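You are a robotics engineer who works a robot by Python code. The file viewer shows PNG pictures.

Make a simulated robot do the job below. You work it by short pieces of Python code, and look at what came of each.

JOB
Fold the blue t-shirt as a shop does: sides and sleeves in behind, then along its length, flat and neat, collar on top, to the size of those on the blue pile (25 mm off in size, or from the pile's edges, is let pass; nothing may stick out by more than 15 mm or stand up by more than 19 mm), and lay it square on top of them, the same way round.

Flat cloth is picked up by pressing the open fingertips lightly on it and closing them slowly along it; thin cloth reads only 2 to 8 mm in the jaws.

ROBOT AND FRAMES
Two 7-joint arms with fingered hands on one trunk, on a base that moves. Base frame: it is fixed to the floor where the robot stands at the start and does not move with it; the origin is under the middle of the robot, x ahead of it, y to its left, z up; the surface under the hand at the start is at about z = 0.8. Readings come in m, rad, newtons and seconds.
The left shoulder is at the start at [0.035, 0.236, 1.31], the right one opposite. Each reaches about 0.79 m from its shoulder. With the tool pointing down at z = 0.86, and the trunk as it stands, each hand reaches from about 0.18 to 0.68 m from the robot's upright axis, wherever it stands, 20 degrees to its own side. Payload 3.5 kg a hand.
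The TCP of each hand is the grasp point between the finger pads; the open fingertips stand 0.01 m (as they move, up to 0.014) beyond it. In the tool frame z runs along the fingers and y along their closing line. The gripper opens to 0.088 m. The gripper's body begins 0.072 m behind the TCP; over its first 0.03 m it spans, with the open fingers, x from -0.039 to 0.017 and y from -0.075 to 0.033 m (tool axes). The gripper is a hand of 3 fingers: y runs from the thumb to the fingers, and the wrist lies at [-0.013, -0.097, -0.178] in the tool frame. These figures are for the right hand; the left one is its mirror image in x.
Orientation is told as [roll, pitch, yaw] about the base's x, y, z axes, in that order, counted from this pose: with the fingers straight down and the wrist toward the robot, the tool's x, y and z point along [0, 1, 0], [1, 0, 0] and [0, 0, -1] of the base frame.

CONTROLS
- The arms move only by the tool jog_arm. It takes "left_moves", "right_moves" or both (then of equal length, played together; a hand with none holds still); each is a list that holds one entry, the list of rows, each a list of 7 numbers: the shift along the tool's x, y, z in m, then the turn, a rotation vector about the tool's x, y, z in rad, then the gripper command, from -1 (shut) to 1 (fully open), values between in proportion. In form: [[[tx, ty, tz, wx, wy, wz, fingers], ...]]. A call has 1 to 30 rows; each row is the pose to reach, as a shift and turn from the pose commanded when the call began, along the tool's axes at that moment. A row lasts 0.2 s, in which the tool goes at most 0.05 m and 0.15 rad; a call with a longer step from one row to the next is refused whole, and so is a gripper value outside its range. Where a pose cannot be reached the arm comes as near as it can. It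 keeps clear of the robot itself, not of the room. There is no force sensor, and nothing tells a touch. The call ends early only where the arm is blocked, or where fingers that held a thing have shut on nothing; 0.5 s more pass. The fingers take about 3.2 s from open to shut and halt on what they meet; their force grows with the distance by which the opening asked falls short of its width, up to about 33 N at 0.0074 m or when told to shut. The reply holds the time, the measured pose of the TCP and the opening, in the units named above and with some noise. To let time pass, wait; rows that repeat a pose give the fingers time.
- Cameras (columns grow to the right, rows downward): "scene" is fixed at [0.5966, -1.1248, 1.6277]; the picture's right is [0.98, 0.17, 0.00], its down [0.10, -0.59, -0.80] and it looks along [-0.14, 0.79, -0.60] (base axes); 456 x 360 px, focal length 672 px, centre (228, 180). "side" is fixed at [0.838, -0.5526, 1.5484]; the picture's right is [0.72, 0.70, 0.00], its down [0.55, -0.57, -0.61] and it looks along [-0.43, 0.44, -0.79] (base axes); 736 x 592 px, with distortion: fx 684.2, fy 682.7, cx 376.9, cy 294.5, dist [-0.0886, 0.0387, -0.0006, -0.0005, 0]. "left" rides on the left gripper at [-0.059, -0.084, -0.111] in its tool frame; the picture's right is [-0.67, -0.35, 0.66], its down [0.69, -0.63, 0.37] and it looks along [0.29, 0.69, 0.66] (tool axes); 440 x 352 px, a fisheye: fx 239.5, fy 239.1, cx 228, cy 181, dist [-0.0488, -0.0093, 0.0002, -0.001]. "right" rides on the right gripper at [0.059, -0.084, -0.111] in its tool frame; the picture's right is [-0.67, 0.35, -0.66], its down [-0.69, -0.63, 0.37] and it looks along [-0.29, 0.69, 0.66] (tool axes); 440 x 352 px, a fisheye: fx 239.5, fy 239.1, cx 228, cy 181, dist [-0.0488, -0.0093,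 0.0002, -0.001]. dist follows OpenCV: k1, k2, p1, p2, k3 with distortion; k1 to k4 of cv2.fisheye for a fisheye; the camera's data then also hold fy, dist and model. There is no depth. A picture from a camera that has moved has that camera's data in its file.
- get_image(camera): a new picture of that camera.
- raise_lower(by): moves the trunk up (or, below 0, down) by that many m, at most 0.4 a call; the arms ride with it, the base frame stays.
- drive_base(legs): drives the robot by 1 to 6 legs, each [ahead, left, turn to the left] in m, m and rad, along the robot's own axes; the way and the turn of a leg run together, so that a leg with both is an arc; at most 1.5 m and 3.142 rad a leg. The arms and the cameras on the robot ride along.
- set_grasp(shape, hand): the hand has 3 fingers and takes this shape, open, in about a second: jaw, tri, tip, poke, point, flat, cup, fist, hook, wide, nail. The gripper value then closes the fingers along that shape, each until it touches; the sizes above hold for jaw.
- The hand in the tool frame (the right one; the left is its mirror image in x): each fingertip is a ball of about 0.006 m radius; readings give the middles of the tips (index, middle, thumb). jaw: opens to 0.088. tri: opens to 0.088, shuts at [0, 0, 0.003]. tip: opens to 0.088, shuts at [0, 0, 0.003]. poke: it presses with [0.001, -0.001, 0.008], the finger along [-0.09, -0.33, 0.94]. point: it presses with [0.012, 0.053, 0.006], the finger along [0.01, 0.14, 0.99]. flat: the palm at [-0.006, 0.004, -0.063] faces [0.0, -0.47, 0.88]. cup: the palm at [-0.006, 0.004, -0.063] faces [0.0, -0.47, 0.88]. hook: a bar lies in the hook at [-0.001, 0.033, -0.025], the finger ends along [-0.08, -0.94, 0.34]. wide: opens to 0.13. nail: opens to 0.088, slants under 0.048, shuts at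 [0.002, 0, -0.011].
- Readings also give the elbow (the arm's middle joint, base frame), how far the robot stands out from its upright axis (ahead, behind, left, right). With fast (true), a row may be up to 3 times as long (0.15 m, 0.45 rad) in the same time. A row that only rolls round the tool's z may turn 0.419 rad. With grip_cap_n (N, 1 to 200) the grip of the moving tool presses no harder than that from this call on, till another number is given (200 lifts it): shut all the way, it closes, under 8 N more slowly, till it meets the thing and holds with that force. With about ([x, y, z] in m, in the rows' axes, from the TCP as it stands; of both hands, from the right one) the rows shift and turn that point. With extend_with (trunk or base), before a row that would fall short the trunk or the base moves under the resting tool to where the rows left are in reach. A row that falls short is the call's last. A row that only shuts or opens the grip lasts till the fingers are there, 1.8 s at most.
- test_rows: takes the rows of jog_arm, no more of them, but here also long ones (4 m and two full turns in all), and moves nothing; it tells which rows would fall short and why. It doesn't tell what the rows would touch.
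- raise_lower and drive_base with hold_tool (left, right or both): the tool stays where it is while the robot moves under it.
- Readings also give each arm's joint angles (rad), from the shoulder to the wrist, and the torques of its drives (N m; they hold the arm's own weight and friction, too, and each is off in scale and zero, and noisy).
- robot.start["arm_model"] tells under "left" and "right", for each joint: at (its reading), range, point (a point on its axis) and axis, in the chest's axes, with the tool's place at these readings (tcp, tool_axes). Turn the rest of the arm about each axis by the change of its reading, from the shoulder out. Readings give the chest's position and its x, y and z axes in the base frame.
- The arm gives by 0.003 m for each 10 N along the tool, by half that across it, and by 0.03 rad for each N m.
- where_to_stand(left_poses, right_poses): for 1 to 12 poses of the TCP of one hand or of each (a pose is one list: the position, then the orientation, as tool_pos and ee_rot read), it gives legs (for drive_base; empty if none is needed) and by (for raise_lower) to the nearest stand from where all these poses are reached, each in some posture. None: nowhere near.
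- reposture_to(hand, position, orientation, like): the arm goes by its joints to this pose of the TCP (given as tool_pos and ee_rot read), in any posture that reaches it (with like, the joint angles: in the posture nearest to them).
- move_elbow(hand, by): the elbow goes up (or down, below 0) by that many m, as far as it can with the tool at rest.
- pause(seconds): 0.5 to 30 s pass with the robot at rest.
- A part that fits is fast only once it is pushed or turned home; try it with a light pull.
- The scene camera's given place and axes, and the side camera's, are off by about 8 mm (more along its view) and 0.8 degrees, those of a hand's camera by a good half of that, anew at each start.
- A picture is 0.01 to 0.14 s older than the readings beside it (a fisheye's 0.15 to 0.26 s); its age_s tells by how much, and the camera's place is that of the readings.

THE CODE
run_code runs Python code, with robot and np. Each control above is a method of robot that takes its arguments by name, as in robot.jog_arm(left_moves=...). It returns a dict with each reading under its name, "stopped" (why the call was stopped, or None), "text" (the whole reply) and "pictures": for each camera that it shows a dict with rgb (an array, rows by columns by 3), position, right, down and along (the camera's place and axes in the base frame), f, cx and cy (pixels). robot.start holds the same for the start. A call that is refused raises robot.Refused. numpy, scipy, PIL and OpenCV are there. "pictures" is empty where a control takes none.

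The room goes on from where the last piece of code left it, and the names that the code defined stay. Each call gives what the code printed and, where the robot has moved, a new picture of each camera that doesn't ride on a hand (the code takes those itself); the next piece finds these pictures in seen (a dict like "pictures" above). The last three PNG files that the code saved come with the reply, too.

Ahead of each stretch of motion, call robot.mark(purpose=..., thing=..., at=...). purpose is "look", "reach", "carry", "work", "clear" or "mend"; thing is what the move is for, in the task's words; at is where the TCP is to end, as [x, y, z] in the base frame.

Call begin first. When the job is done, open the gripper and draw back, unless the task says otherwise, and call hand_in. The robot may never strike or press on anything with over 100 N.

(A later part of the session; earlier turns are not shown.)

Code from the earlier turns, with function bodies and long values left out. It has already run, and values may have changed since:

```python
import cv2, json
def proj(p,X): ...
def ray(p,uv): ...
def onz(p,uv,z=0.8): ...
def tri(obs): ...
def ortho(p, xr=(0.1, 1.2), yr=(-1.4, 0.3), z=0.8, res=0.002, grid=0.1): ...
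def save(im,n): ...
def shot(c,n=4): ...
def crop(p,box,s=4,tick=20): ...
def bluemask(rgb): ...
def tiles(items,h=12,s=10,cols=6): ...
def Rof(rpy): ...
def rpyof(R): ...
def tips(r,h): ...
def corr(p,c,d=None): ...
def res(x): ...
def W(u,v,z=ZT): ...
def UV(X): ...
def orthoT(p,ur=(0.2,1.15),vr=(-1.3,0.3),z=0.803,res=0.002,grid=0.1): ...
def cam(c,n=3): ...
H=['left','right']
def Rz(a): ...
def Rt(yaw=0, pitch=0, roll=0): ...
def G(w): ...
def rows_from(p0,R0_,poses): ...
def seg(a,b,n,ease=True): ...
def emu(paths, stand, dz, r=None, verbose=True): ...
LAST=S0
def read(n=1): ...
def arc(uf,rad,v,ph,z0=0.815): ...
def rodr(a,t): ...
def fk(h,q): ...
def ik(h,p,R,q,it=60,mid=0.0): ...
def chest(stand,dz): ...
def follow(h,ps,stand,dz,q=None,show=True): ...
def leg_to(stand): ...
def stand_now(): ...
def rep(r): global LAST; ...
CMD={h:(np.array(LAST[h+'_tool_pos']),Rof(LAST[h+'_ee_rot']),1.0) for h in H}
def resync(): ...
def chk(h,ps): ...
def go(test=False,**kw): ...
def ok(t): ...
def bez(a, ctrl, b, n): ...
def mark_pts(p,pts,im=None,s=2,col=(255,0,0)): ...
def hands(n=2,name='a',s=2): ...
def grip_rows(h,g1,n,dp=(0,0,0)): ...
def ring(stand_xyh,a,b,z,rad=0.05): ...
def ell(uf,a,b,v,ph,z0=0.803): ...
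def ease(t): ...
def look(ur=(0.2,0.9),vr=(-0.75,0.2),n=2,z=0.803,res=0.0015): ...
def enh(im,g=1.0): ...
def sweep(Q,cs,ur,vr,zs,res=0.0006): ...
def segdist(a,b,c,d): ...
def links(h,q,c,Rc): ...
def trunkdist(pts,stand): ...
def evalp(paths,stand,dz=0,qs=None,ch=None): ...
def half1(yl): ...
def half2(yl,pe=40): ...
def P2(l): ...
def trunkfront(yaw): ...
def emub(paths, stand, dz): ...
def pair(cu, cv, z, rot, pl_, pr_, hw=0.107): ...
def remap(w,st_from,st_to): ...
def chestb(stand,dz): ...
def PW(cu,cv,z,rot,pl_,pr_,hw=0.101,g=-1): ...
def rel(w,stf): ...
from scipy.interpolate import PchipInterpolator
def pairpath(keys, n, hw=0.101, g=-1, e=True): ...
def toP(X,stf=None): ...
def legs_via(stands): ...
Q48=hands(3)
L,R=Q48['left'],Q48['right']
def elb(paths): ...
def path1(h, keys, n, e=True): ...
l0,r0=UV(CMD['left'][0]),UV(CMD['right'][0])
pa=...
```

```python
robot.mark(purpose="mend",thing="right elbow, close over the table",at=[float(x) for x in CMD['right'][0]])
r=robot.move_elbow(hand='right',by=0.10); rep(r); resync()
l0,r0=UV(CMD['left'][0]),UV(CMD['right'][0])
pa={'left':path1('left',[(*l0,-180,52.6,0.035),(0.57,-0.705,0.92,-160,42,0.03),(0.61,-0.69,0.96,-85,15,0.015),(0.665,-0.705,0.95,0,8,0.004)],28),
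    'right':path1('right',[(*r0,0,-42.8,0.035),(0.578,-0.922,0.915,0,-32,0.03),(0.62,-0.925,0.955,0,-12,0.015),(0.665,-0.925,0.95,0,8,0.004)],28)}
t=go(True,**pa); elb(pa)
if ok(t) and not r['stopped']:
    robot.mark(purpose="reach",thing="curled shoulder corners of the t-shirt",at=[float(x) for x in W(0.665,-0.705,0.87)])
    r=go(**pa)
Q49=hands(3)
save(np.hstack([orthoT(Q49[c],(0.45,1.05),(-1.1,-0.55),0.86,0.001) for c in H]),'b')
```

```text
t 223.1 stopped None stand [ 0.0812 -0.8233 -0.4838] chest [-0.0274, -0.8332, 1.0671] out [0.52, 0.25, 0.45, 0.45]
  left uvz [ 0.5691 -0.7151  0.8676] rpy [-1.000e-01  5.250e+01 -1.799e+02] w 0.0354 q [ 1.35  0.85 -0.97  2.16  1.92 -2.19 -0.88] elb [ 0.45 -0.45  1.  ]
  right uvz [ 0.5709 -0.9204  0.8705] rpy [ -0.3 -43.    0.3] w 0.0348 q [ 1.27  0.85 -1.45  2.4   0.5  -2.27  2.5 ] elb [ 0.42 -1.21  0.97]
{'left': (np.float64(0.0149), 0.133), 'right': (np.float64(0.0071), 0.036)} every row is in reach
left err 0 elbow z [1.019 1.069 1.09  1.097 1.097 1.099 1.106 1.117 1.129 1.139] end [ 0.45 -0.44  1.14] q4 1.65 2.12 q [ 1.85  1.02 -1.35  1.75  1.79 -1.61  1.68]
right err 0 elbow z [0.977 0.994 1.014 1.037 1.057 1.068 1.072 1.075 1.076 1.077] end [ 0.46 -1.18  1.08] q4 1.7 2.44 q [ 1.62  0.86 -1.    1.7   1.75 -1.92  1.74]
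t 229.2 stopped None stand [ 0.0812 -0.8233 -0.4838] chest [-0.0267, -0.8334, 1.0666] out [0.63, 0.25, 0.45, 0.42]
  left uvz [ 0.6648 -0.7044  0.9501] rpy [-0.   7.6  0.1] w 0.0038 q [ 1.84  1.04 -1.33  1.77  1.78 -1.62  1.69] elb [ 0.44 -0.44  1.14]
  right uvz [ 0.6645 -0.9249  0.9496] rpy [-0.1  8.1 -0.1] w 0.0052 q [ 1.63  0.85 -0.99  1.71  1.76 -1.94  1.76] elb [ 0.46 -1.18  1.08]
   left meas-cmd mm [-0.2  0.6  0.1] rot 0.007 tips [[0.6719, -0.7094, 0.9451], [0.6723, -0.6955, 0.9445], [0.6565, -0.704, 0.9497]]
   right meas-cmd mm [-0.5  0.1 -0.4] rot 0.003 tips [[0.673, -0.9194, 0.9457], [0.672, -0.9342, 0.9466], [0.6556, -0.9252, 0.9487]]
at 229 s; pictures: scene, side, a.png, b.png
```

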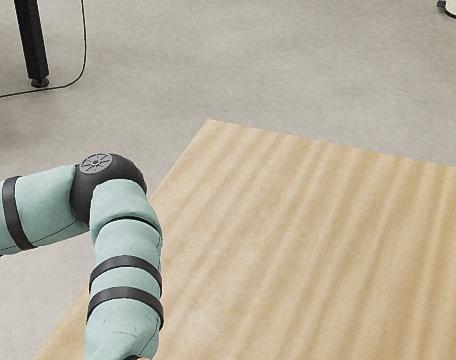

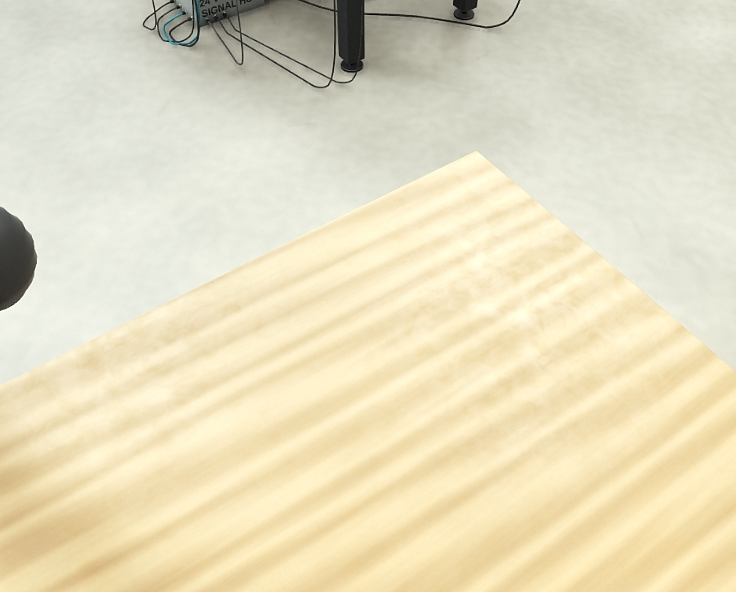

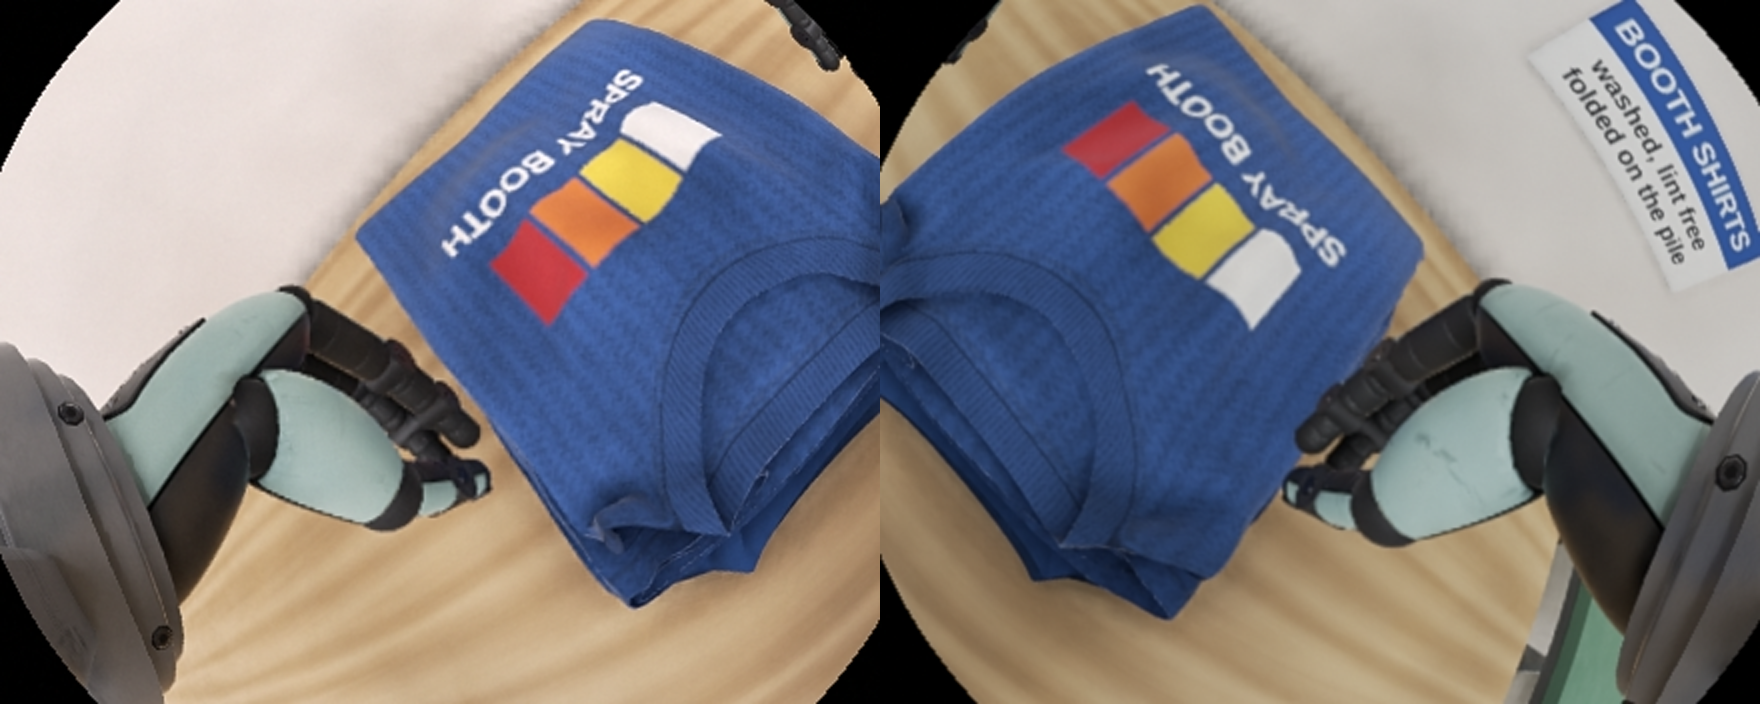

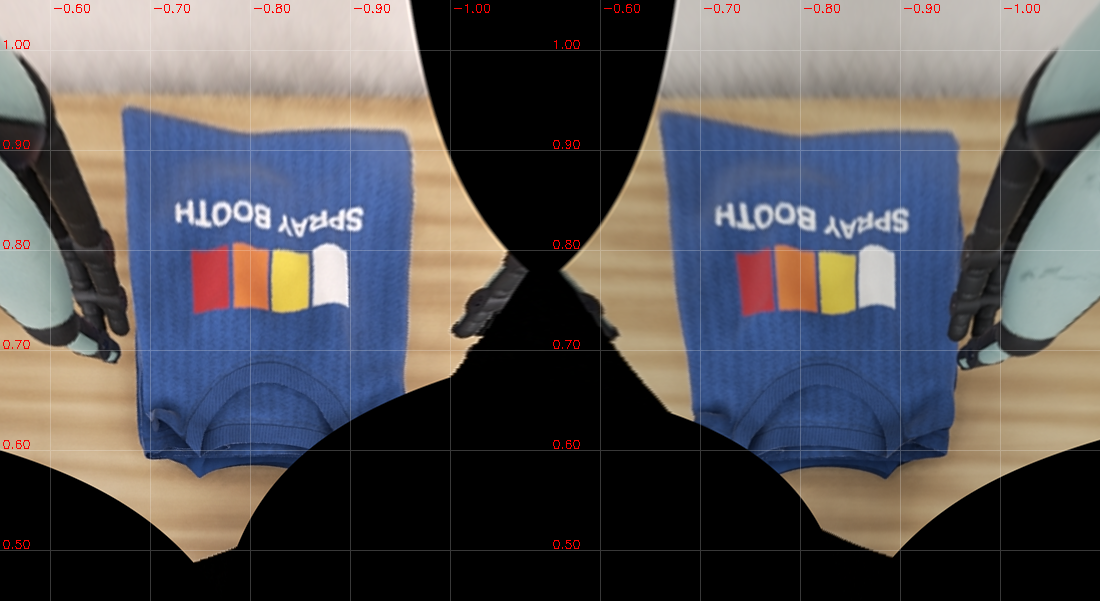

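```python
def sweep(pl_,pr_,ur=(0.55,0.96),vr=(-0.98,-0.65),zs=np.arange(0.81,0.895,0.0015),res=0.001,sig=7):
    sc=[]
    for z in zs:
        A=[]
        for p in (pl_,pr_):
            im=orthoT(p,ur,vr,z,res,grid=0).astype(np.float32); m=(im.sum(2)>20).astype(np.float32)
            g=np.log(im.mean(2)+8); g=cv2.GaussianBlur(g,(0,0),0.9); g=g-cv2.GaussianBlur(g,(0,0),4); g=np.clip(g,-0.06,0.06)*cv2.erode(m,np.ones((9,9))); A.append(g)
        f=lambda x:cv2.GaussianBlur(x,(0,0),sig)
        sc.append(f(A[0]*A[1])/np.sqrt(f(A[0]**2)*f(A[1]**2)+1e-12))
    sc=np.array(sc); return zs[sc.argmax(0)],sc.max(0),sc
def hshow(Z,C,ur=(0.55,0.96),vr=(-0.98,-0.65),res=0.001,thr=0.45,s=2):
    im=cv2.applyColorMap(np.clip((Z-0.835)/0.05*255,0,255).astype(np.uint8),cv2.COLORMAP_JET)[...,::-1].copy(); im[C<thr]=60
    im=cv2.resize(im,None,fx=s,fy=s,interpolation=cv2.INTER_NEAREST)
    for u in np.arange(0.58,0.95,0.03):
        for v in np.arange(-0.69,-0.96,-0.03):
            i,j=int((ur[1]-u)/res),int((vr[1]-v)/res)
            if C[i,j]>=thr: cv2.putText(im,'%d'%round((Z[i,j]-0.8)*1000),(j*s-9,i*s+4),0,0.45,(0,0,0),1)
    return im
Q49=hands(6)
Z,C,SC=sweep(Q49['left'],Q49['right'])
save(np.hstack([hshow(Z,C),cv2.resize(enh(orthoT(Q49['left'],(0.55,0.96),(-0.98,-0.65),0.86,0.001)),None,fx=2,fy=2)]),'b')
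L,R=Q49['left'],Q49['right']
save(np.hstack([enh(crop(L,(270,200,440,320),5)),enh(crop(R,(0,200,200,320),5))]),'c')
for nm,a,b in [('far L',(179,118),(160,3)),('far R',(297,10),(270,125)),('collar tip L',(363,267),None)]:
    if b: X,e=tri([(L,a),(R,b)]); print(nm,UV(X).round(4),e)
```

```text
far L [ 0.8969 -0.6853  0.8834] [array([0.1, 0.1]), array([ 0.1, -0.1])]
far R [ 0.9147 -0.9552  0.8572] [array([0.7, 0.6]), array([ 0.7, -0.7])]
at 229 s; pictures: a.png, b.png, c.png
```

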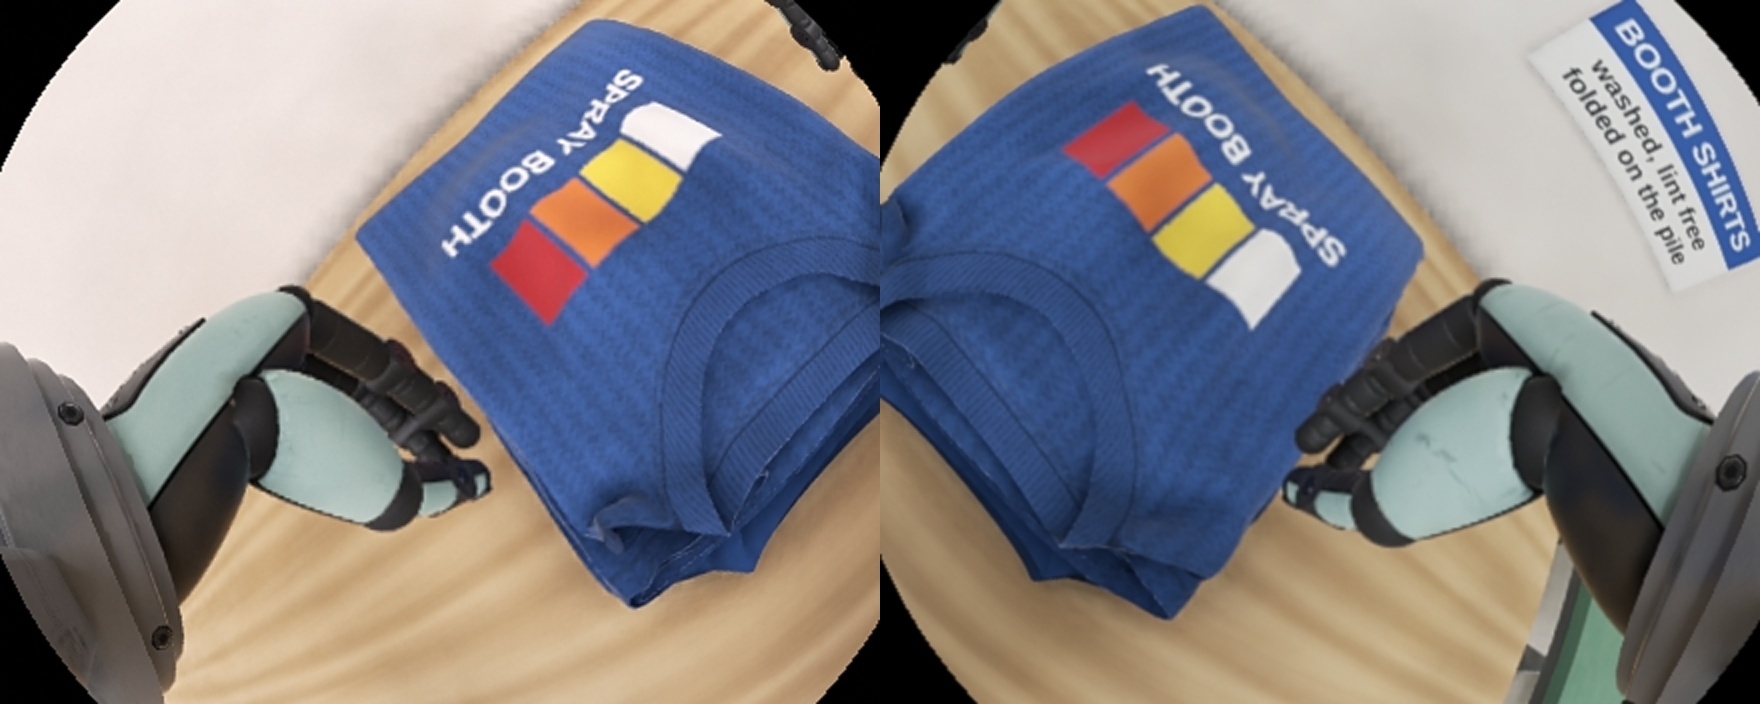

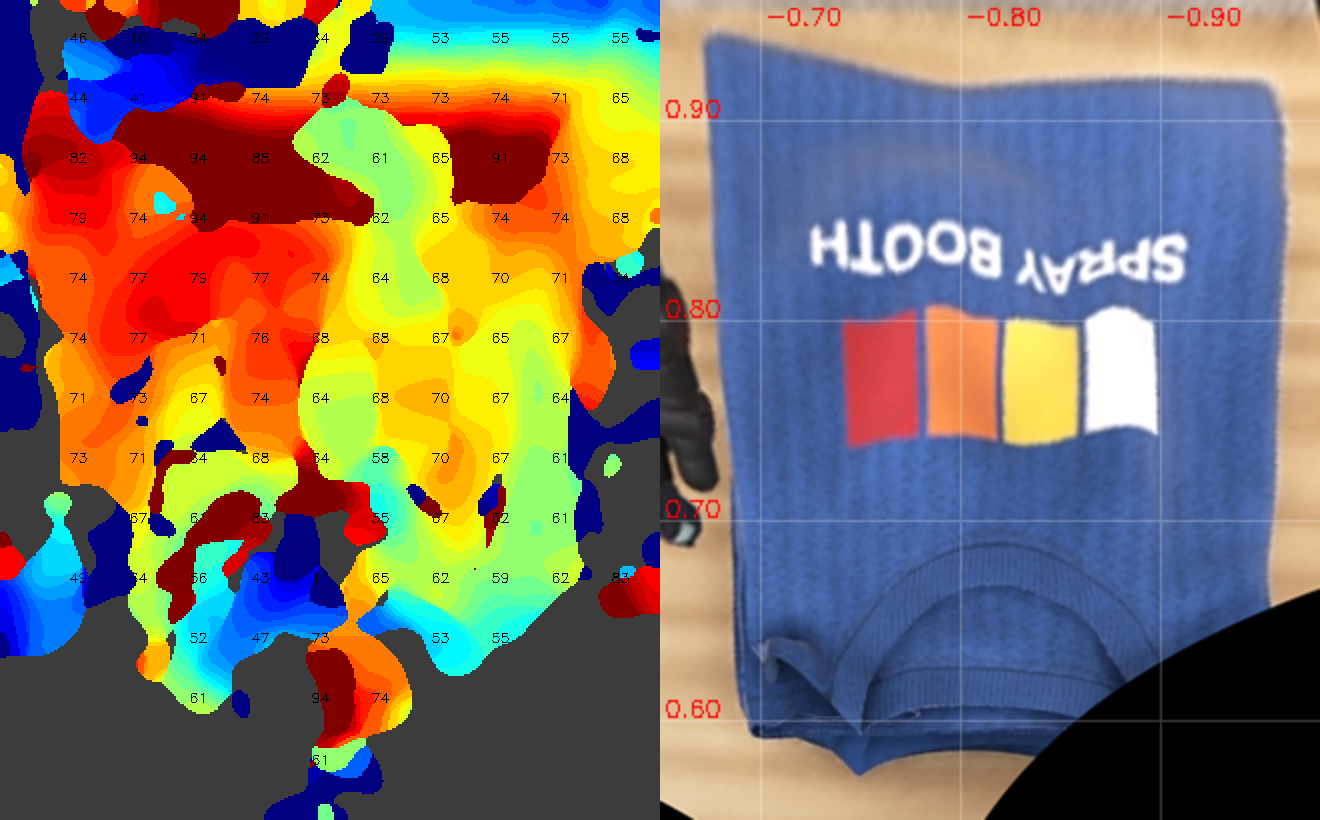

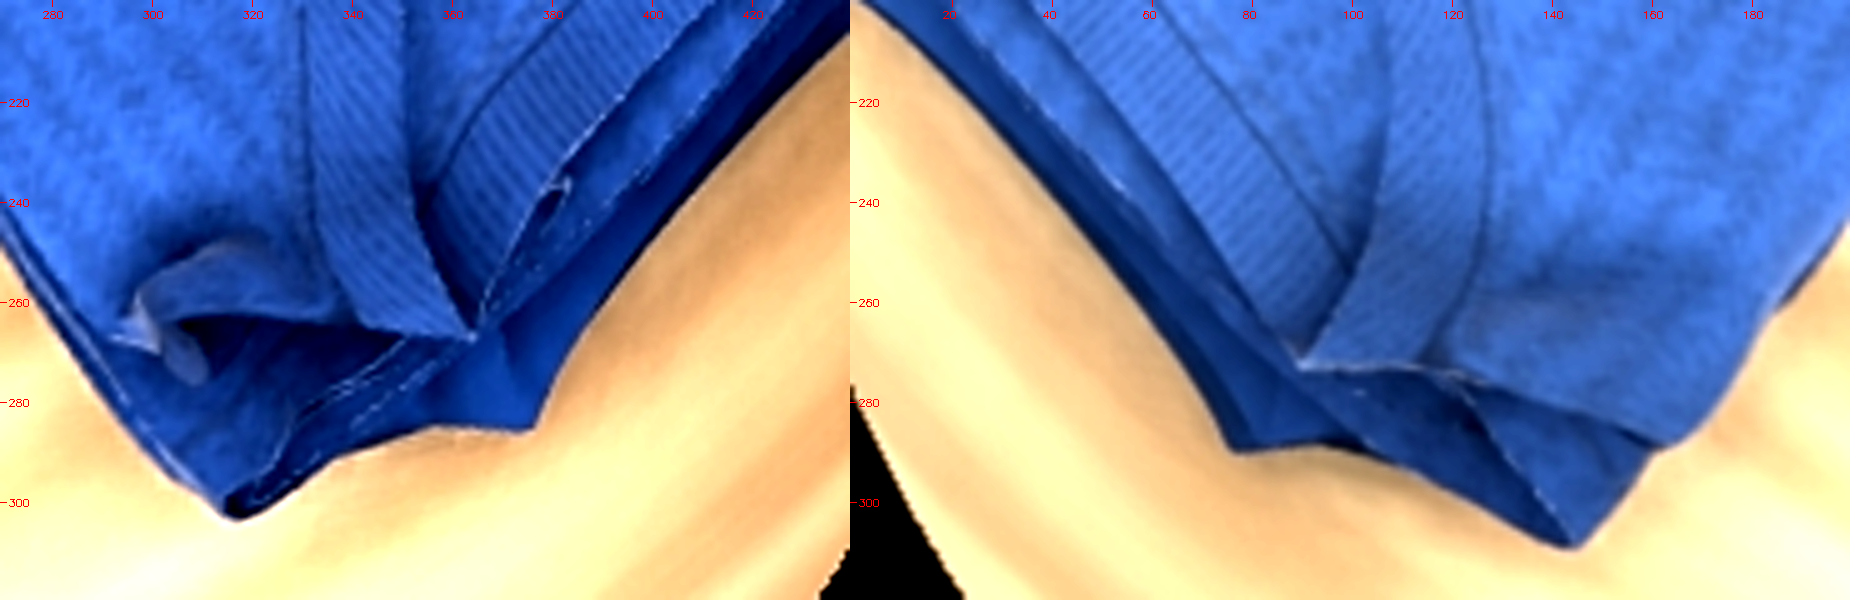

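```python
R8,L8=Q48['right'],Q48['left']; L,R=Q49['left'],Q49['right']
def epi(im,p_from,px,p_to,box,s,zs=np.arange(0.83,0.891,0.01),col=(255,255,0)):
    for z in zs:
        X=onz(p_from,[px],z)[0]; uv=proj(p_to,X); x,y=(uv[0]-box[0]+0.5)*s,(uv[1]-box[1]+0.5)*s
        cv2.circle(im,(int(x),int(y)),2,col,-1); cv2.putText(im,'%d'%round((z-0.8)*1000),(int(x)+3,int(y)),0,0.35,col,1)
box=(140,160,250,280); s=7; im=enh(crop(R8,box,s))
for px,col in [((90,273),(255,255,0)),((124,276),(255,0,0)),((145,283),(0,255,0)),((162,289),(255,128,255)),((144,309),(255,255,255)),((126,279),(0,255,255))]: epi(im,R,px,R8,box,s,col=col)
box2=(0,20,110,140); im2=enh(crop(R8,box2,s))
for px,col in [((364,267),(255,255,0)),((335,264),(255,0,0)),((312,262),(0,255,0)),((309,276),(255,128,255)),((316,303),(255,255,255)),((292,267),(0,255,255)),((315,248),(255,160,0))]: epi(im2,L,px,R8,box2,s,col=col)
save(np.hstack([im2,im]),'a')
box3=(220,200,330,310); im3=enh(crop(L8,box3,s))
for px,col in [((364,267),(255,255,0)),((335,264),(255,0,0)),((312,262),(0,255,0)),((309,276),(255,128,255)),((316,303),(255,255,255)),((292,267),(0,255,255)),((315,248),(255,160,0))]: epi(im3,L,px,L8,box3,s,col=col)
save(np.hstack([im3,enh(crop(L,(270,210,380,320),s))]),'b')
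```

```text
at 229 s; pictures: a.png, b.png
```

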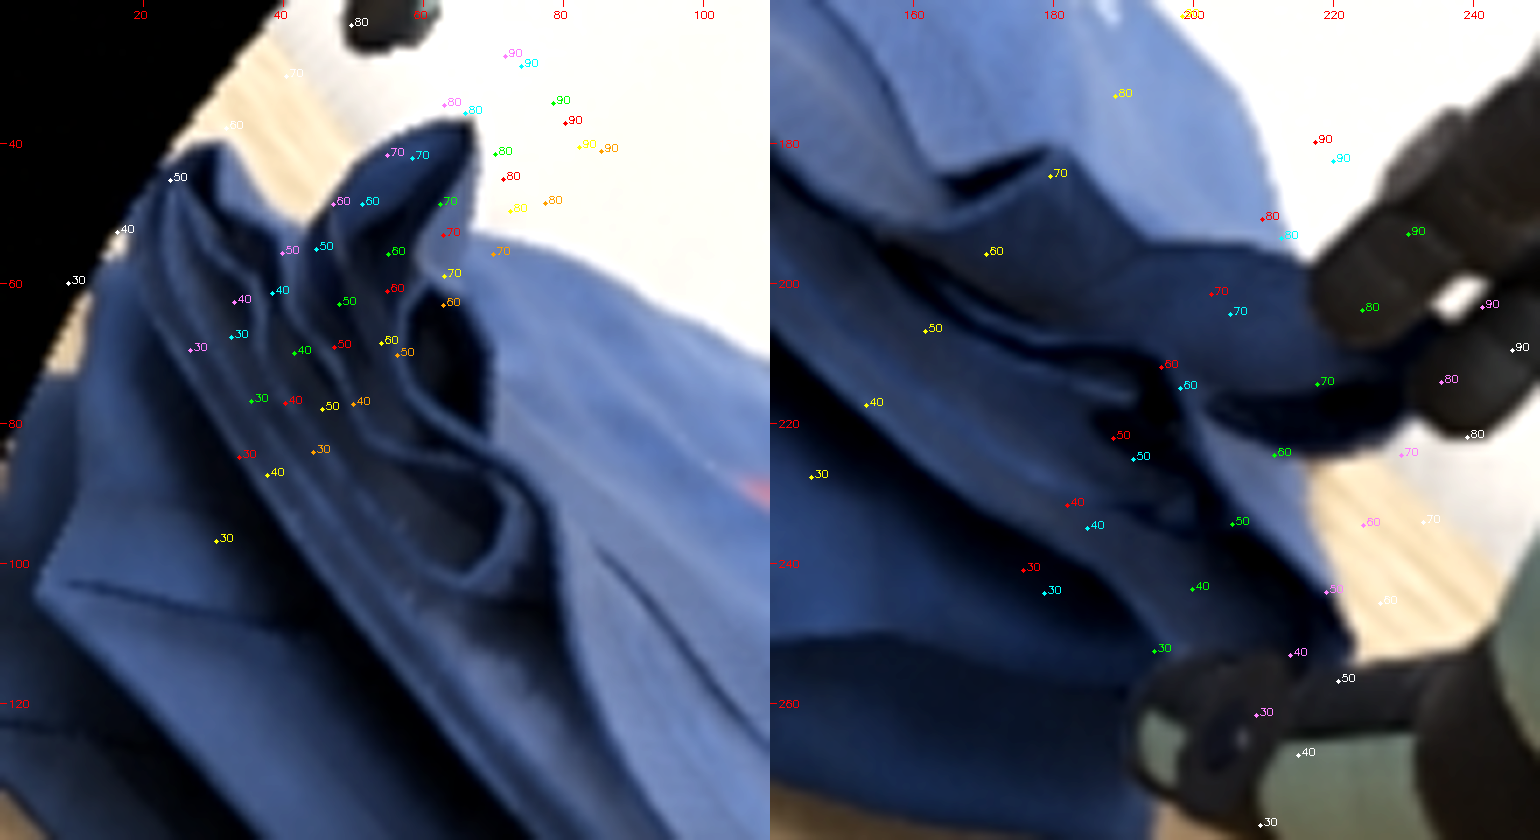

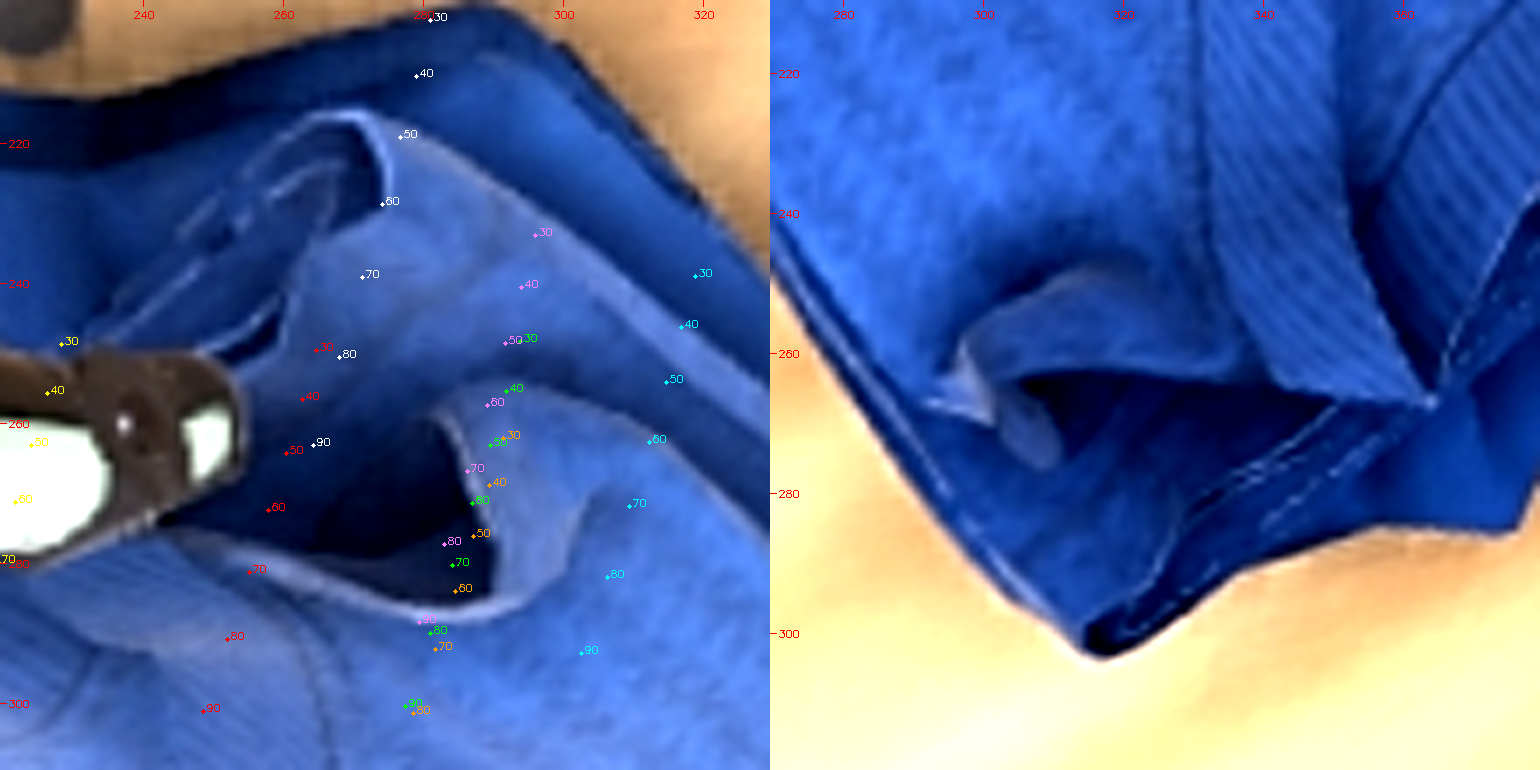

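```python
for px,z in [((364,267),.868),((335,264),.869),((322,262),.873),((312,262),.876),((300,262),.88),((309,276),.86),((292,267),.873),((315,248),.86),((316,303),.852),((330,282),.85)]: print('L',px,UV(onz(L,[px],z)[0]).round(4))
for px,z in [((90,273),.872),((124,276),.876),((135,279),.88),((145,283),.882),((162,289),.878),((144,309),.852),((135,255),.86),((180,265),.865)]: print('R',px,UV(onz(R,[px],z)[0]).round(4))
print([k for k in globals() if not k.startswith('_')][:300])
```

```text
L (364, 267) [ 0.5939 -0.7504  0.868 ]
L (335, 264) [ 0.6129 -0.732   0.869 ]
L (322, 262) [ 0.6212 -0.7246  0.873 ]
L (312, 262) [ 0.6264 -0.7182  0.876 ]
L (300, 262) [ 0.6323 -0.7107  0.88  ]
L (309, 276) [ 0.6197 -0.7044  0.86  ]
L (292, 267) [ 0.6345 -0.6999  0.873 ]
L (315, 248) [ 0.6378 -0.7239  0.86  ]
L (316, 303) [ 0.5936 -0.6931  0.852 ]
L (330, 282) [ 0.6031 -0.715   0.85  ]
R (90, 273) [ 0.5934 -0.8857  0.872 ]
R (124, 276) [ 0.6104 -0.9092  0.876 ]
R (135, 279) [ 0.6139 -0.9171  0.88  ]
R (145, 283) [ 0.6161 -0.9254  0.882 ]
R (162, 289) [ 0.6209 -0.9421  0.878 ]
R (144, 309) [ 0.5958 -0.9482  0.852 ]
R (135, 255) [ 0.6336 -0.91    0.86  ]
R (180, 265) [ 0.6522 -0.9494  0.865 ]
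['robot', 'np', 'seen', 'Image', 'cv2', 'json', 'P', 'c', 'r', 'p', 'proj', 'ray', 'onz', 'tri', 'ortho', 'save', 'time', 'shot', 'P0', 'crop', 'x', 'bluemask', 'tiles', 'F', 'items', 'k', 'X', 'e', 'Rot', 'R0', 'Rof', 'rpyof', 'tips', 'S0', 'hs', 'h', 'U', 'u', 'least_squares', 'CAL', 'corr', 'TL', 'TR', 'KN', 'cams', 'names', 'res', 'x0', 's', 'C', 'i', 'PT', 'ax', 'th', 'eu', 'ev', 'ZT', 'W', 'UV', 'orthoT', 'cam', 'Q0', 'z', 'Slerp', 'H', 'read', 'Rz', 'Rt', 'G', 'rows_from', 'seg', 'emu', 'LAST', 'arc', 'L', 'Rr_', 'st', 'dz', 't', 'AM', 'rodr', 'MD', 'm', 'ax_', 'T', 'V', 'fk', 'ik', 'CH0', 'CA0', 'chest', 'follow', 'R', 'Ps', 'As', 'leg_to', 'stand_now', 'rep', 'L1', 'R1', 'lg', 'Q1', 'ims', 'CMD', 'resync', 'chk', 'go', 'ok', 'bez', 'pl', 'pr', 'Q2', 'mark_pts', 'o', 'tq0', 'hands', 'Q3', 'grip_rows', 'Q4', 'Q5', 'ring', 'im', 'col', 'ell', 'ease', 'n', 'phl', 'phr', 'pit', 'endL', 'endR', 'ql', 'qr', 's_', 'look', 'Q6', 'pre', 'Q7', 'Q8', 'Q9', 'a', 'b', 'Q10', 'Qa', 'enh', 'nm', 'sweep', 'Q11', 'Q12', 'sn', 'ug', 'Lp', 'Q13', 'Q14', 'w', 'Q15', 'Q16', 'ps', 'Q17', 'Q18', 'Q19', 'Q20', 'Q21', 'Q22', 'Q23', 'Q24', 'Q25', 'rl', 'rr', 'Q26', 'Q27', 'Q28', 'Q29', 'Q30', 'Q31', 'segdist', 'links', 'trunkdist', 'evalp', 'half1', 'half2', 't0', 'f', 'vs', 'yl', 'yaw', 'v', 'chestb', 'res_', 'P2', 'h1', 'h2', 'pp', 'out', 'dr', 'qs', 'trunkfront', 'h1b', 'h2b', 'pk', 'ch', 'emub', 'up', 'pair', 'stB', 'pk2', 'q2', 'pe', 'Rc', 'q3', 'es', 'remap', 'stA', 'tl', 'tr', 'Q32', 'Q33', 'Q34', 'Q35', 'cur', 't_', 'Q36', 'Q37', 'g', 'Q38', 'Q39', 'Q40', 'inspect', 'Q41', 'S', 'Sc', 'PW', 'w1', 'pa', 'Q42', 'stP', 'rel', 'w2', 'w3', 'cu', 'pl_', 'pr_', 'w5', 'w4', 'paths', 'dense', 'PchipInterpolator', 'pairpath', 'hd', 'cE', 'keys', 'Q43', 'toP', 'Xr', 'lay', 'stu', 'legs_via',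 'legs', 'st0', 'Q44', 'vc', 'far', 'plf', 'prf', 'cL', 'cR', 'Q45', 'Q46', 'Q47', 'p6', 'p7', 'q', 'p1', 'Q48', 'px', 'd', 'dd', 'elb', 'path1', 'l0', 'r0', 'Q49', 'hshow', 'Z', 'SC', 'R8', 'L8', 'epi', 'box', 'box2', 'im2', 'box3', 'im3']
at 229 s; pictures: none, as the robot has not moved
```

```python
robot.mark(purpose="reach",thing="shoulder edges of the t-shirt",at=[float(x) for x in W(0.627,-0.72,0.866)])
pa={'left':path1('left',[(0.665,-0.705,0.95,0,8,0.004),(0.632,-0.718,0.905,-20,-11,0.028),(0.627,-0.72,0.866,-25,-16,0.03)],11),
    'right':path1('right',[(0.665,-0.925,0.95,0,8,0.004),(0.626,-0.925,0.907,12,-12,0.028),(0.621,-0.925,0.868,15,-18,0.03)],11)}
t=go(True,**pa); elb(pa)
if ok(t): r=go(**pa)
Q50=hands(3)
save(np.hstack([enh(crop(Q50['left'],(170,130,370,330),4)),enh(crop(Q50['right'],(70,130,270,330),4))]),'b')
```

```text
{'left': (np.float64(0.016), 0.063), 'right': (np.float64(0.0144), 0.055)} every row is in reach
left err 0 elbow z [1.136 1.133 1.129 1.123 1.116 1.108 1.099 1.09  1.079 1.066 1.053] end [ 0.41 -0.38  1.05] q4 1.8 2.17 q [ 1.42  1.17 -1.26  2.17  0.87 -1.13  1.55]
right err 0 elbow z [1.072 1.068 1.062 1.055 1.046 1.036 1.026 1.016 1.004 0.991 0.981] end [ 0.4  -1.25  0.98] q4 1.76 2.2 q [ 1.17  0.98 -0.96  2.2   0.88 -1.52  1.65]
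t 231.9 stopped None stand [ 0.0812 -0.8233 -0.4838] chest [-0.0271, -0.8334, 1.0666] out [0.59, 0.25, 0.51, 0.49]
  left uvz [ 0.6268 -0.7196  0.8656] rpy [  0.  -16.  -25.2] w 0.0284 q [ 1.4   1.18 -1.24  2.18  0.87 -1.12  1.54] elb [ 0.41 -0.38  1.05]
  right uvz [ 0.6201 -0.9251  0.8677] rpy [ -0.3 -17.6  15.3] w 0.029 q [ 1.18  0.98 -0.97  2.21  0.9  -1.54  1.65] elb [ 0.4  -1.25  0.98]
   left meas-cmd mm [-0.2  0.4 -0.4] rot 0.003 tips [[0.6429, -0.7327, 0.8678], [0.65, -0.7211, 0.8683], [0.6094, -0.7101, 0.8575]]
   right meas-cmd mm [-0.9 -0.1 -0.3] rot 0.01 tips [[0.6389, -0.9147, 0.8708], [0.6411, -0.9282, 0.8706], [0.6013, -0.9298, 0.8593]]
at 232 s; pictures: scene, side, a.png, b.png
```

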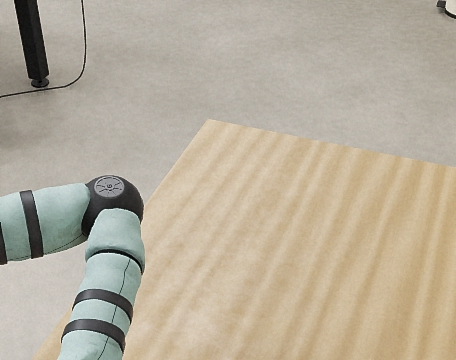

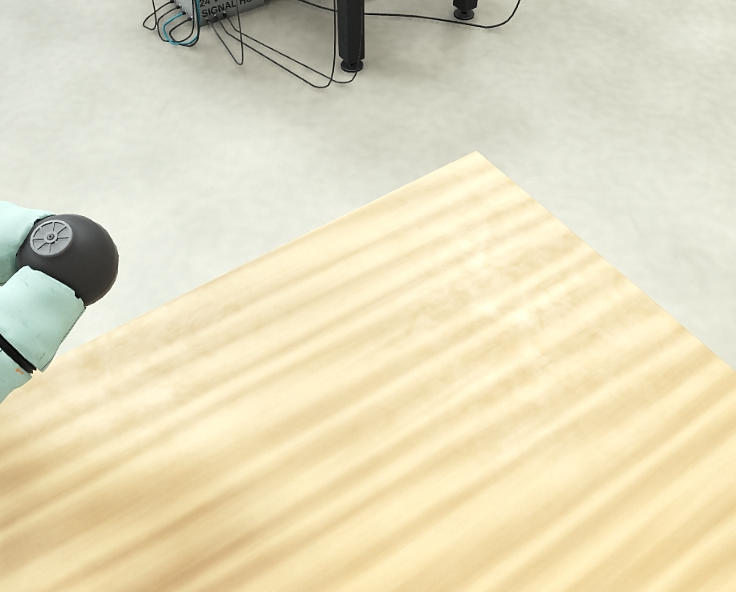

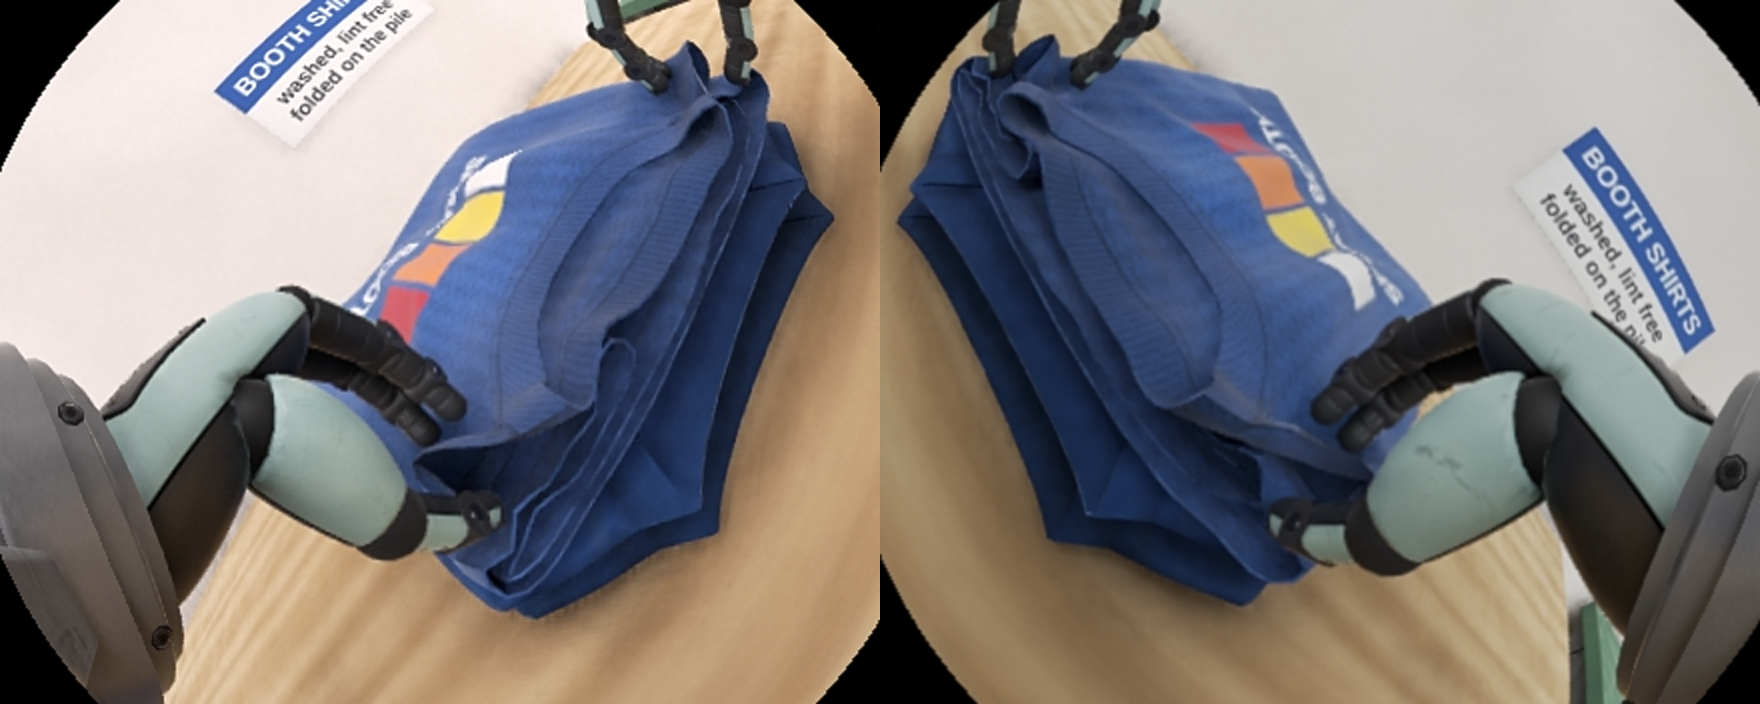

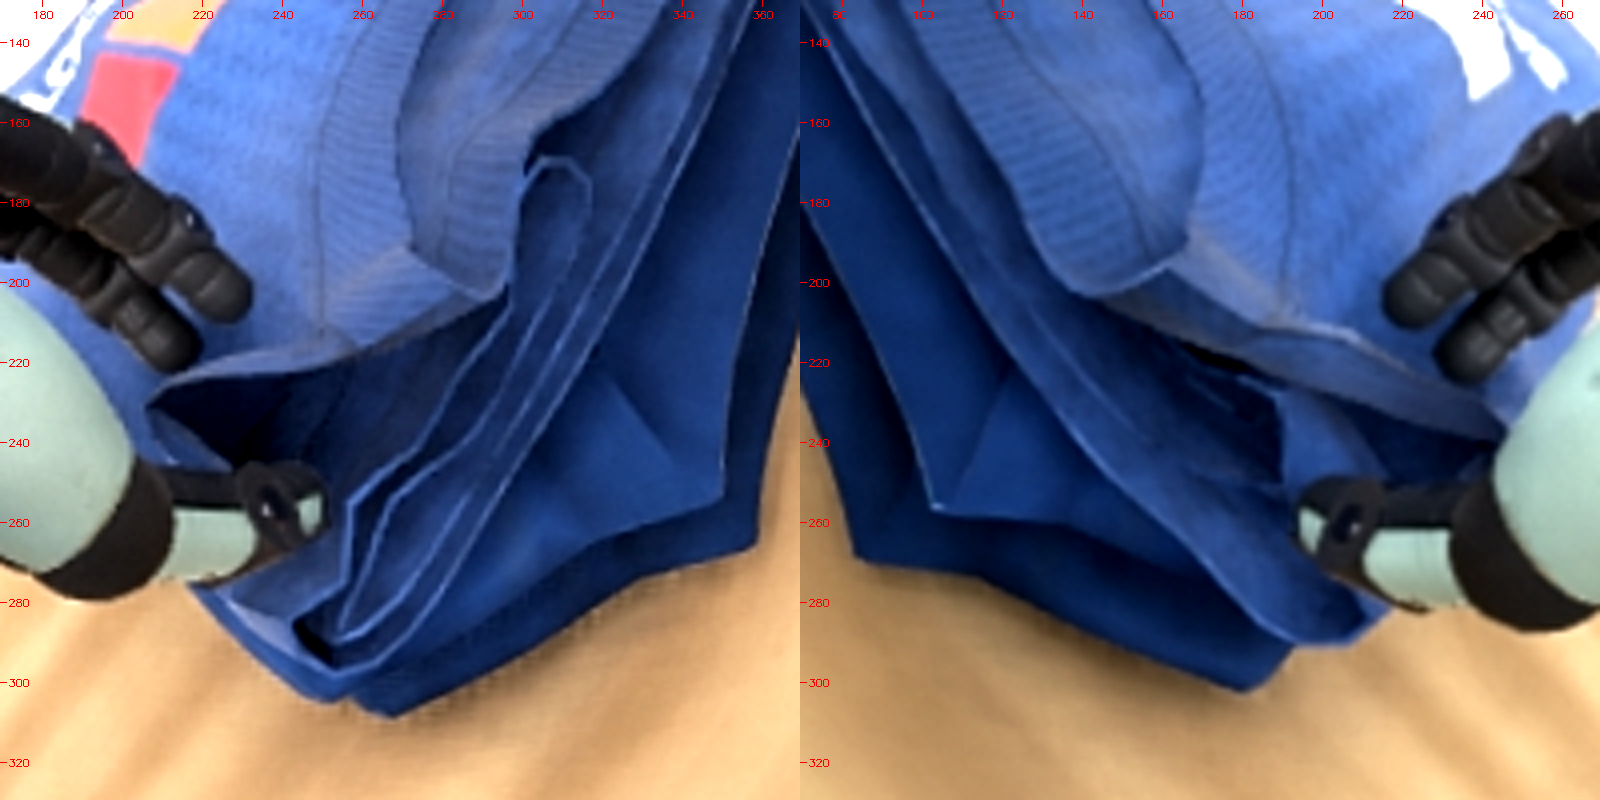

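```python
pa={h:grip_rows(h,-1,7)+[(CMD[h][0],CMD[h][1],-1)] for h in H}
r=go(**pa,grip_cap_n=12)
Q51=hands(2)
save(np.hstack([enh(crop(Q51['left'],(280,0,420,100),5)),enh(crop(Q51['right'],(20,0,160,100),5))]),'b')
```

```text
t 234.4 stopped None stand [ 0.0812 -0.8233 -0.4838] chest [-0.0272, -0.8334, 1.0666] out [0.59, 0.25, 0.51, 0.49]
  left uvz [ 0.627  -0.7199  0.8661] rpy [  0.  -16.  -25.1] w 0.0075 q [ 1.4   1.18 -1.24  2.18  0.88 -1.12  1.54] elb [ 0.41 -0.38  1.05]
  right uvz [ 0.6203 -0.925   0.8681] rpy [ -0.3 -17.6  15.2] w 0.0058 q [ 1.18  0.98 -0.97  2.21  0.9  -1.54  1.65] elb [ 0.4  -1.25  0.98]
   left meas-cmd mm [-0.   0.1  0.1] rot 0.001 tips [[0.6333, -0.7271, 0.8657], [0.6376, -0.7153, 0.8658], [0.6236, -0.7191, 0.865]]
   right meas-cmd mm [-0.7 -0.   0.1] rot 0.009 tips [[0.6263, -0.9183, 0.8683], [0.6303, -0.9332, 0.8682], [0.6164, -0.9252, 0.8659]]
at 234 s; pictures: scene, side, a.png, b.png
```

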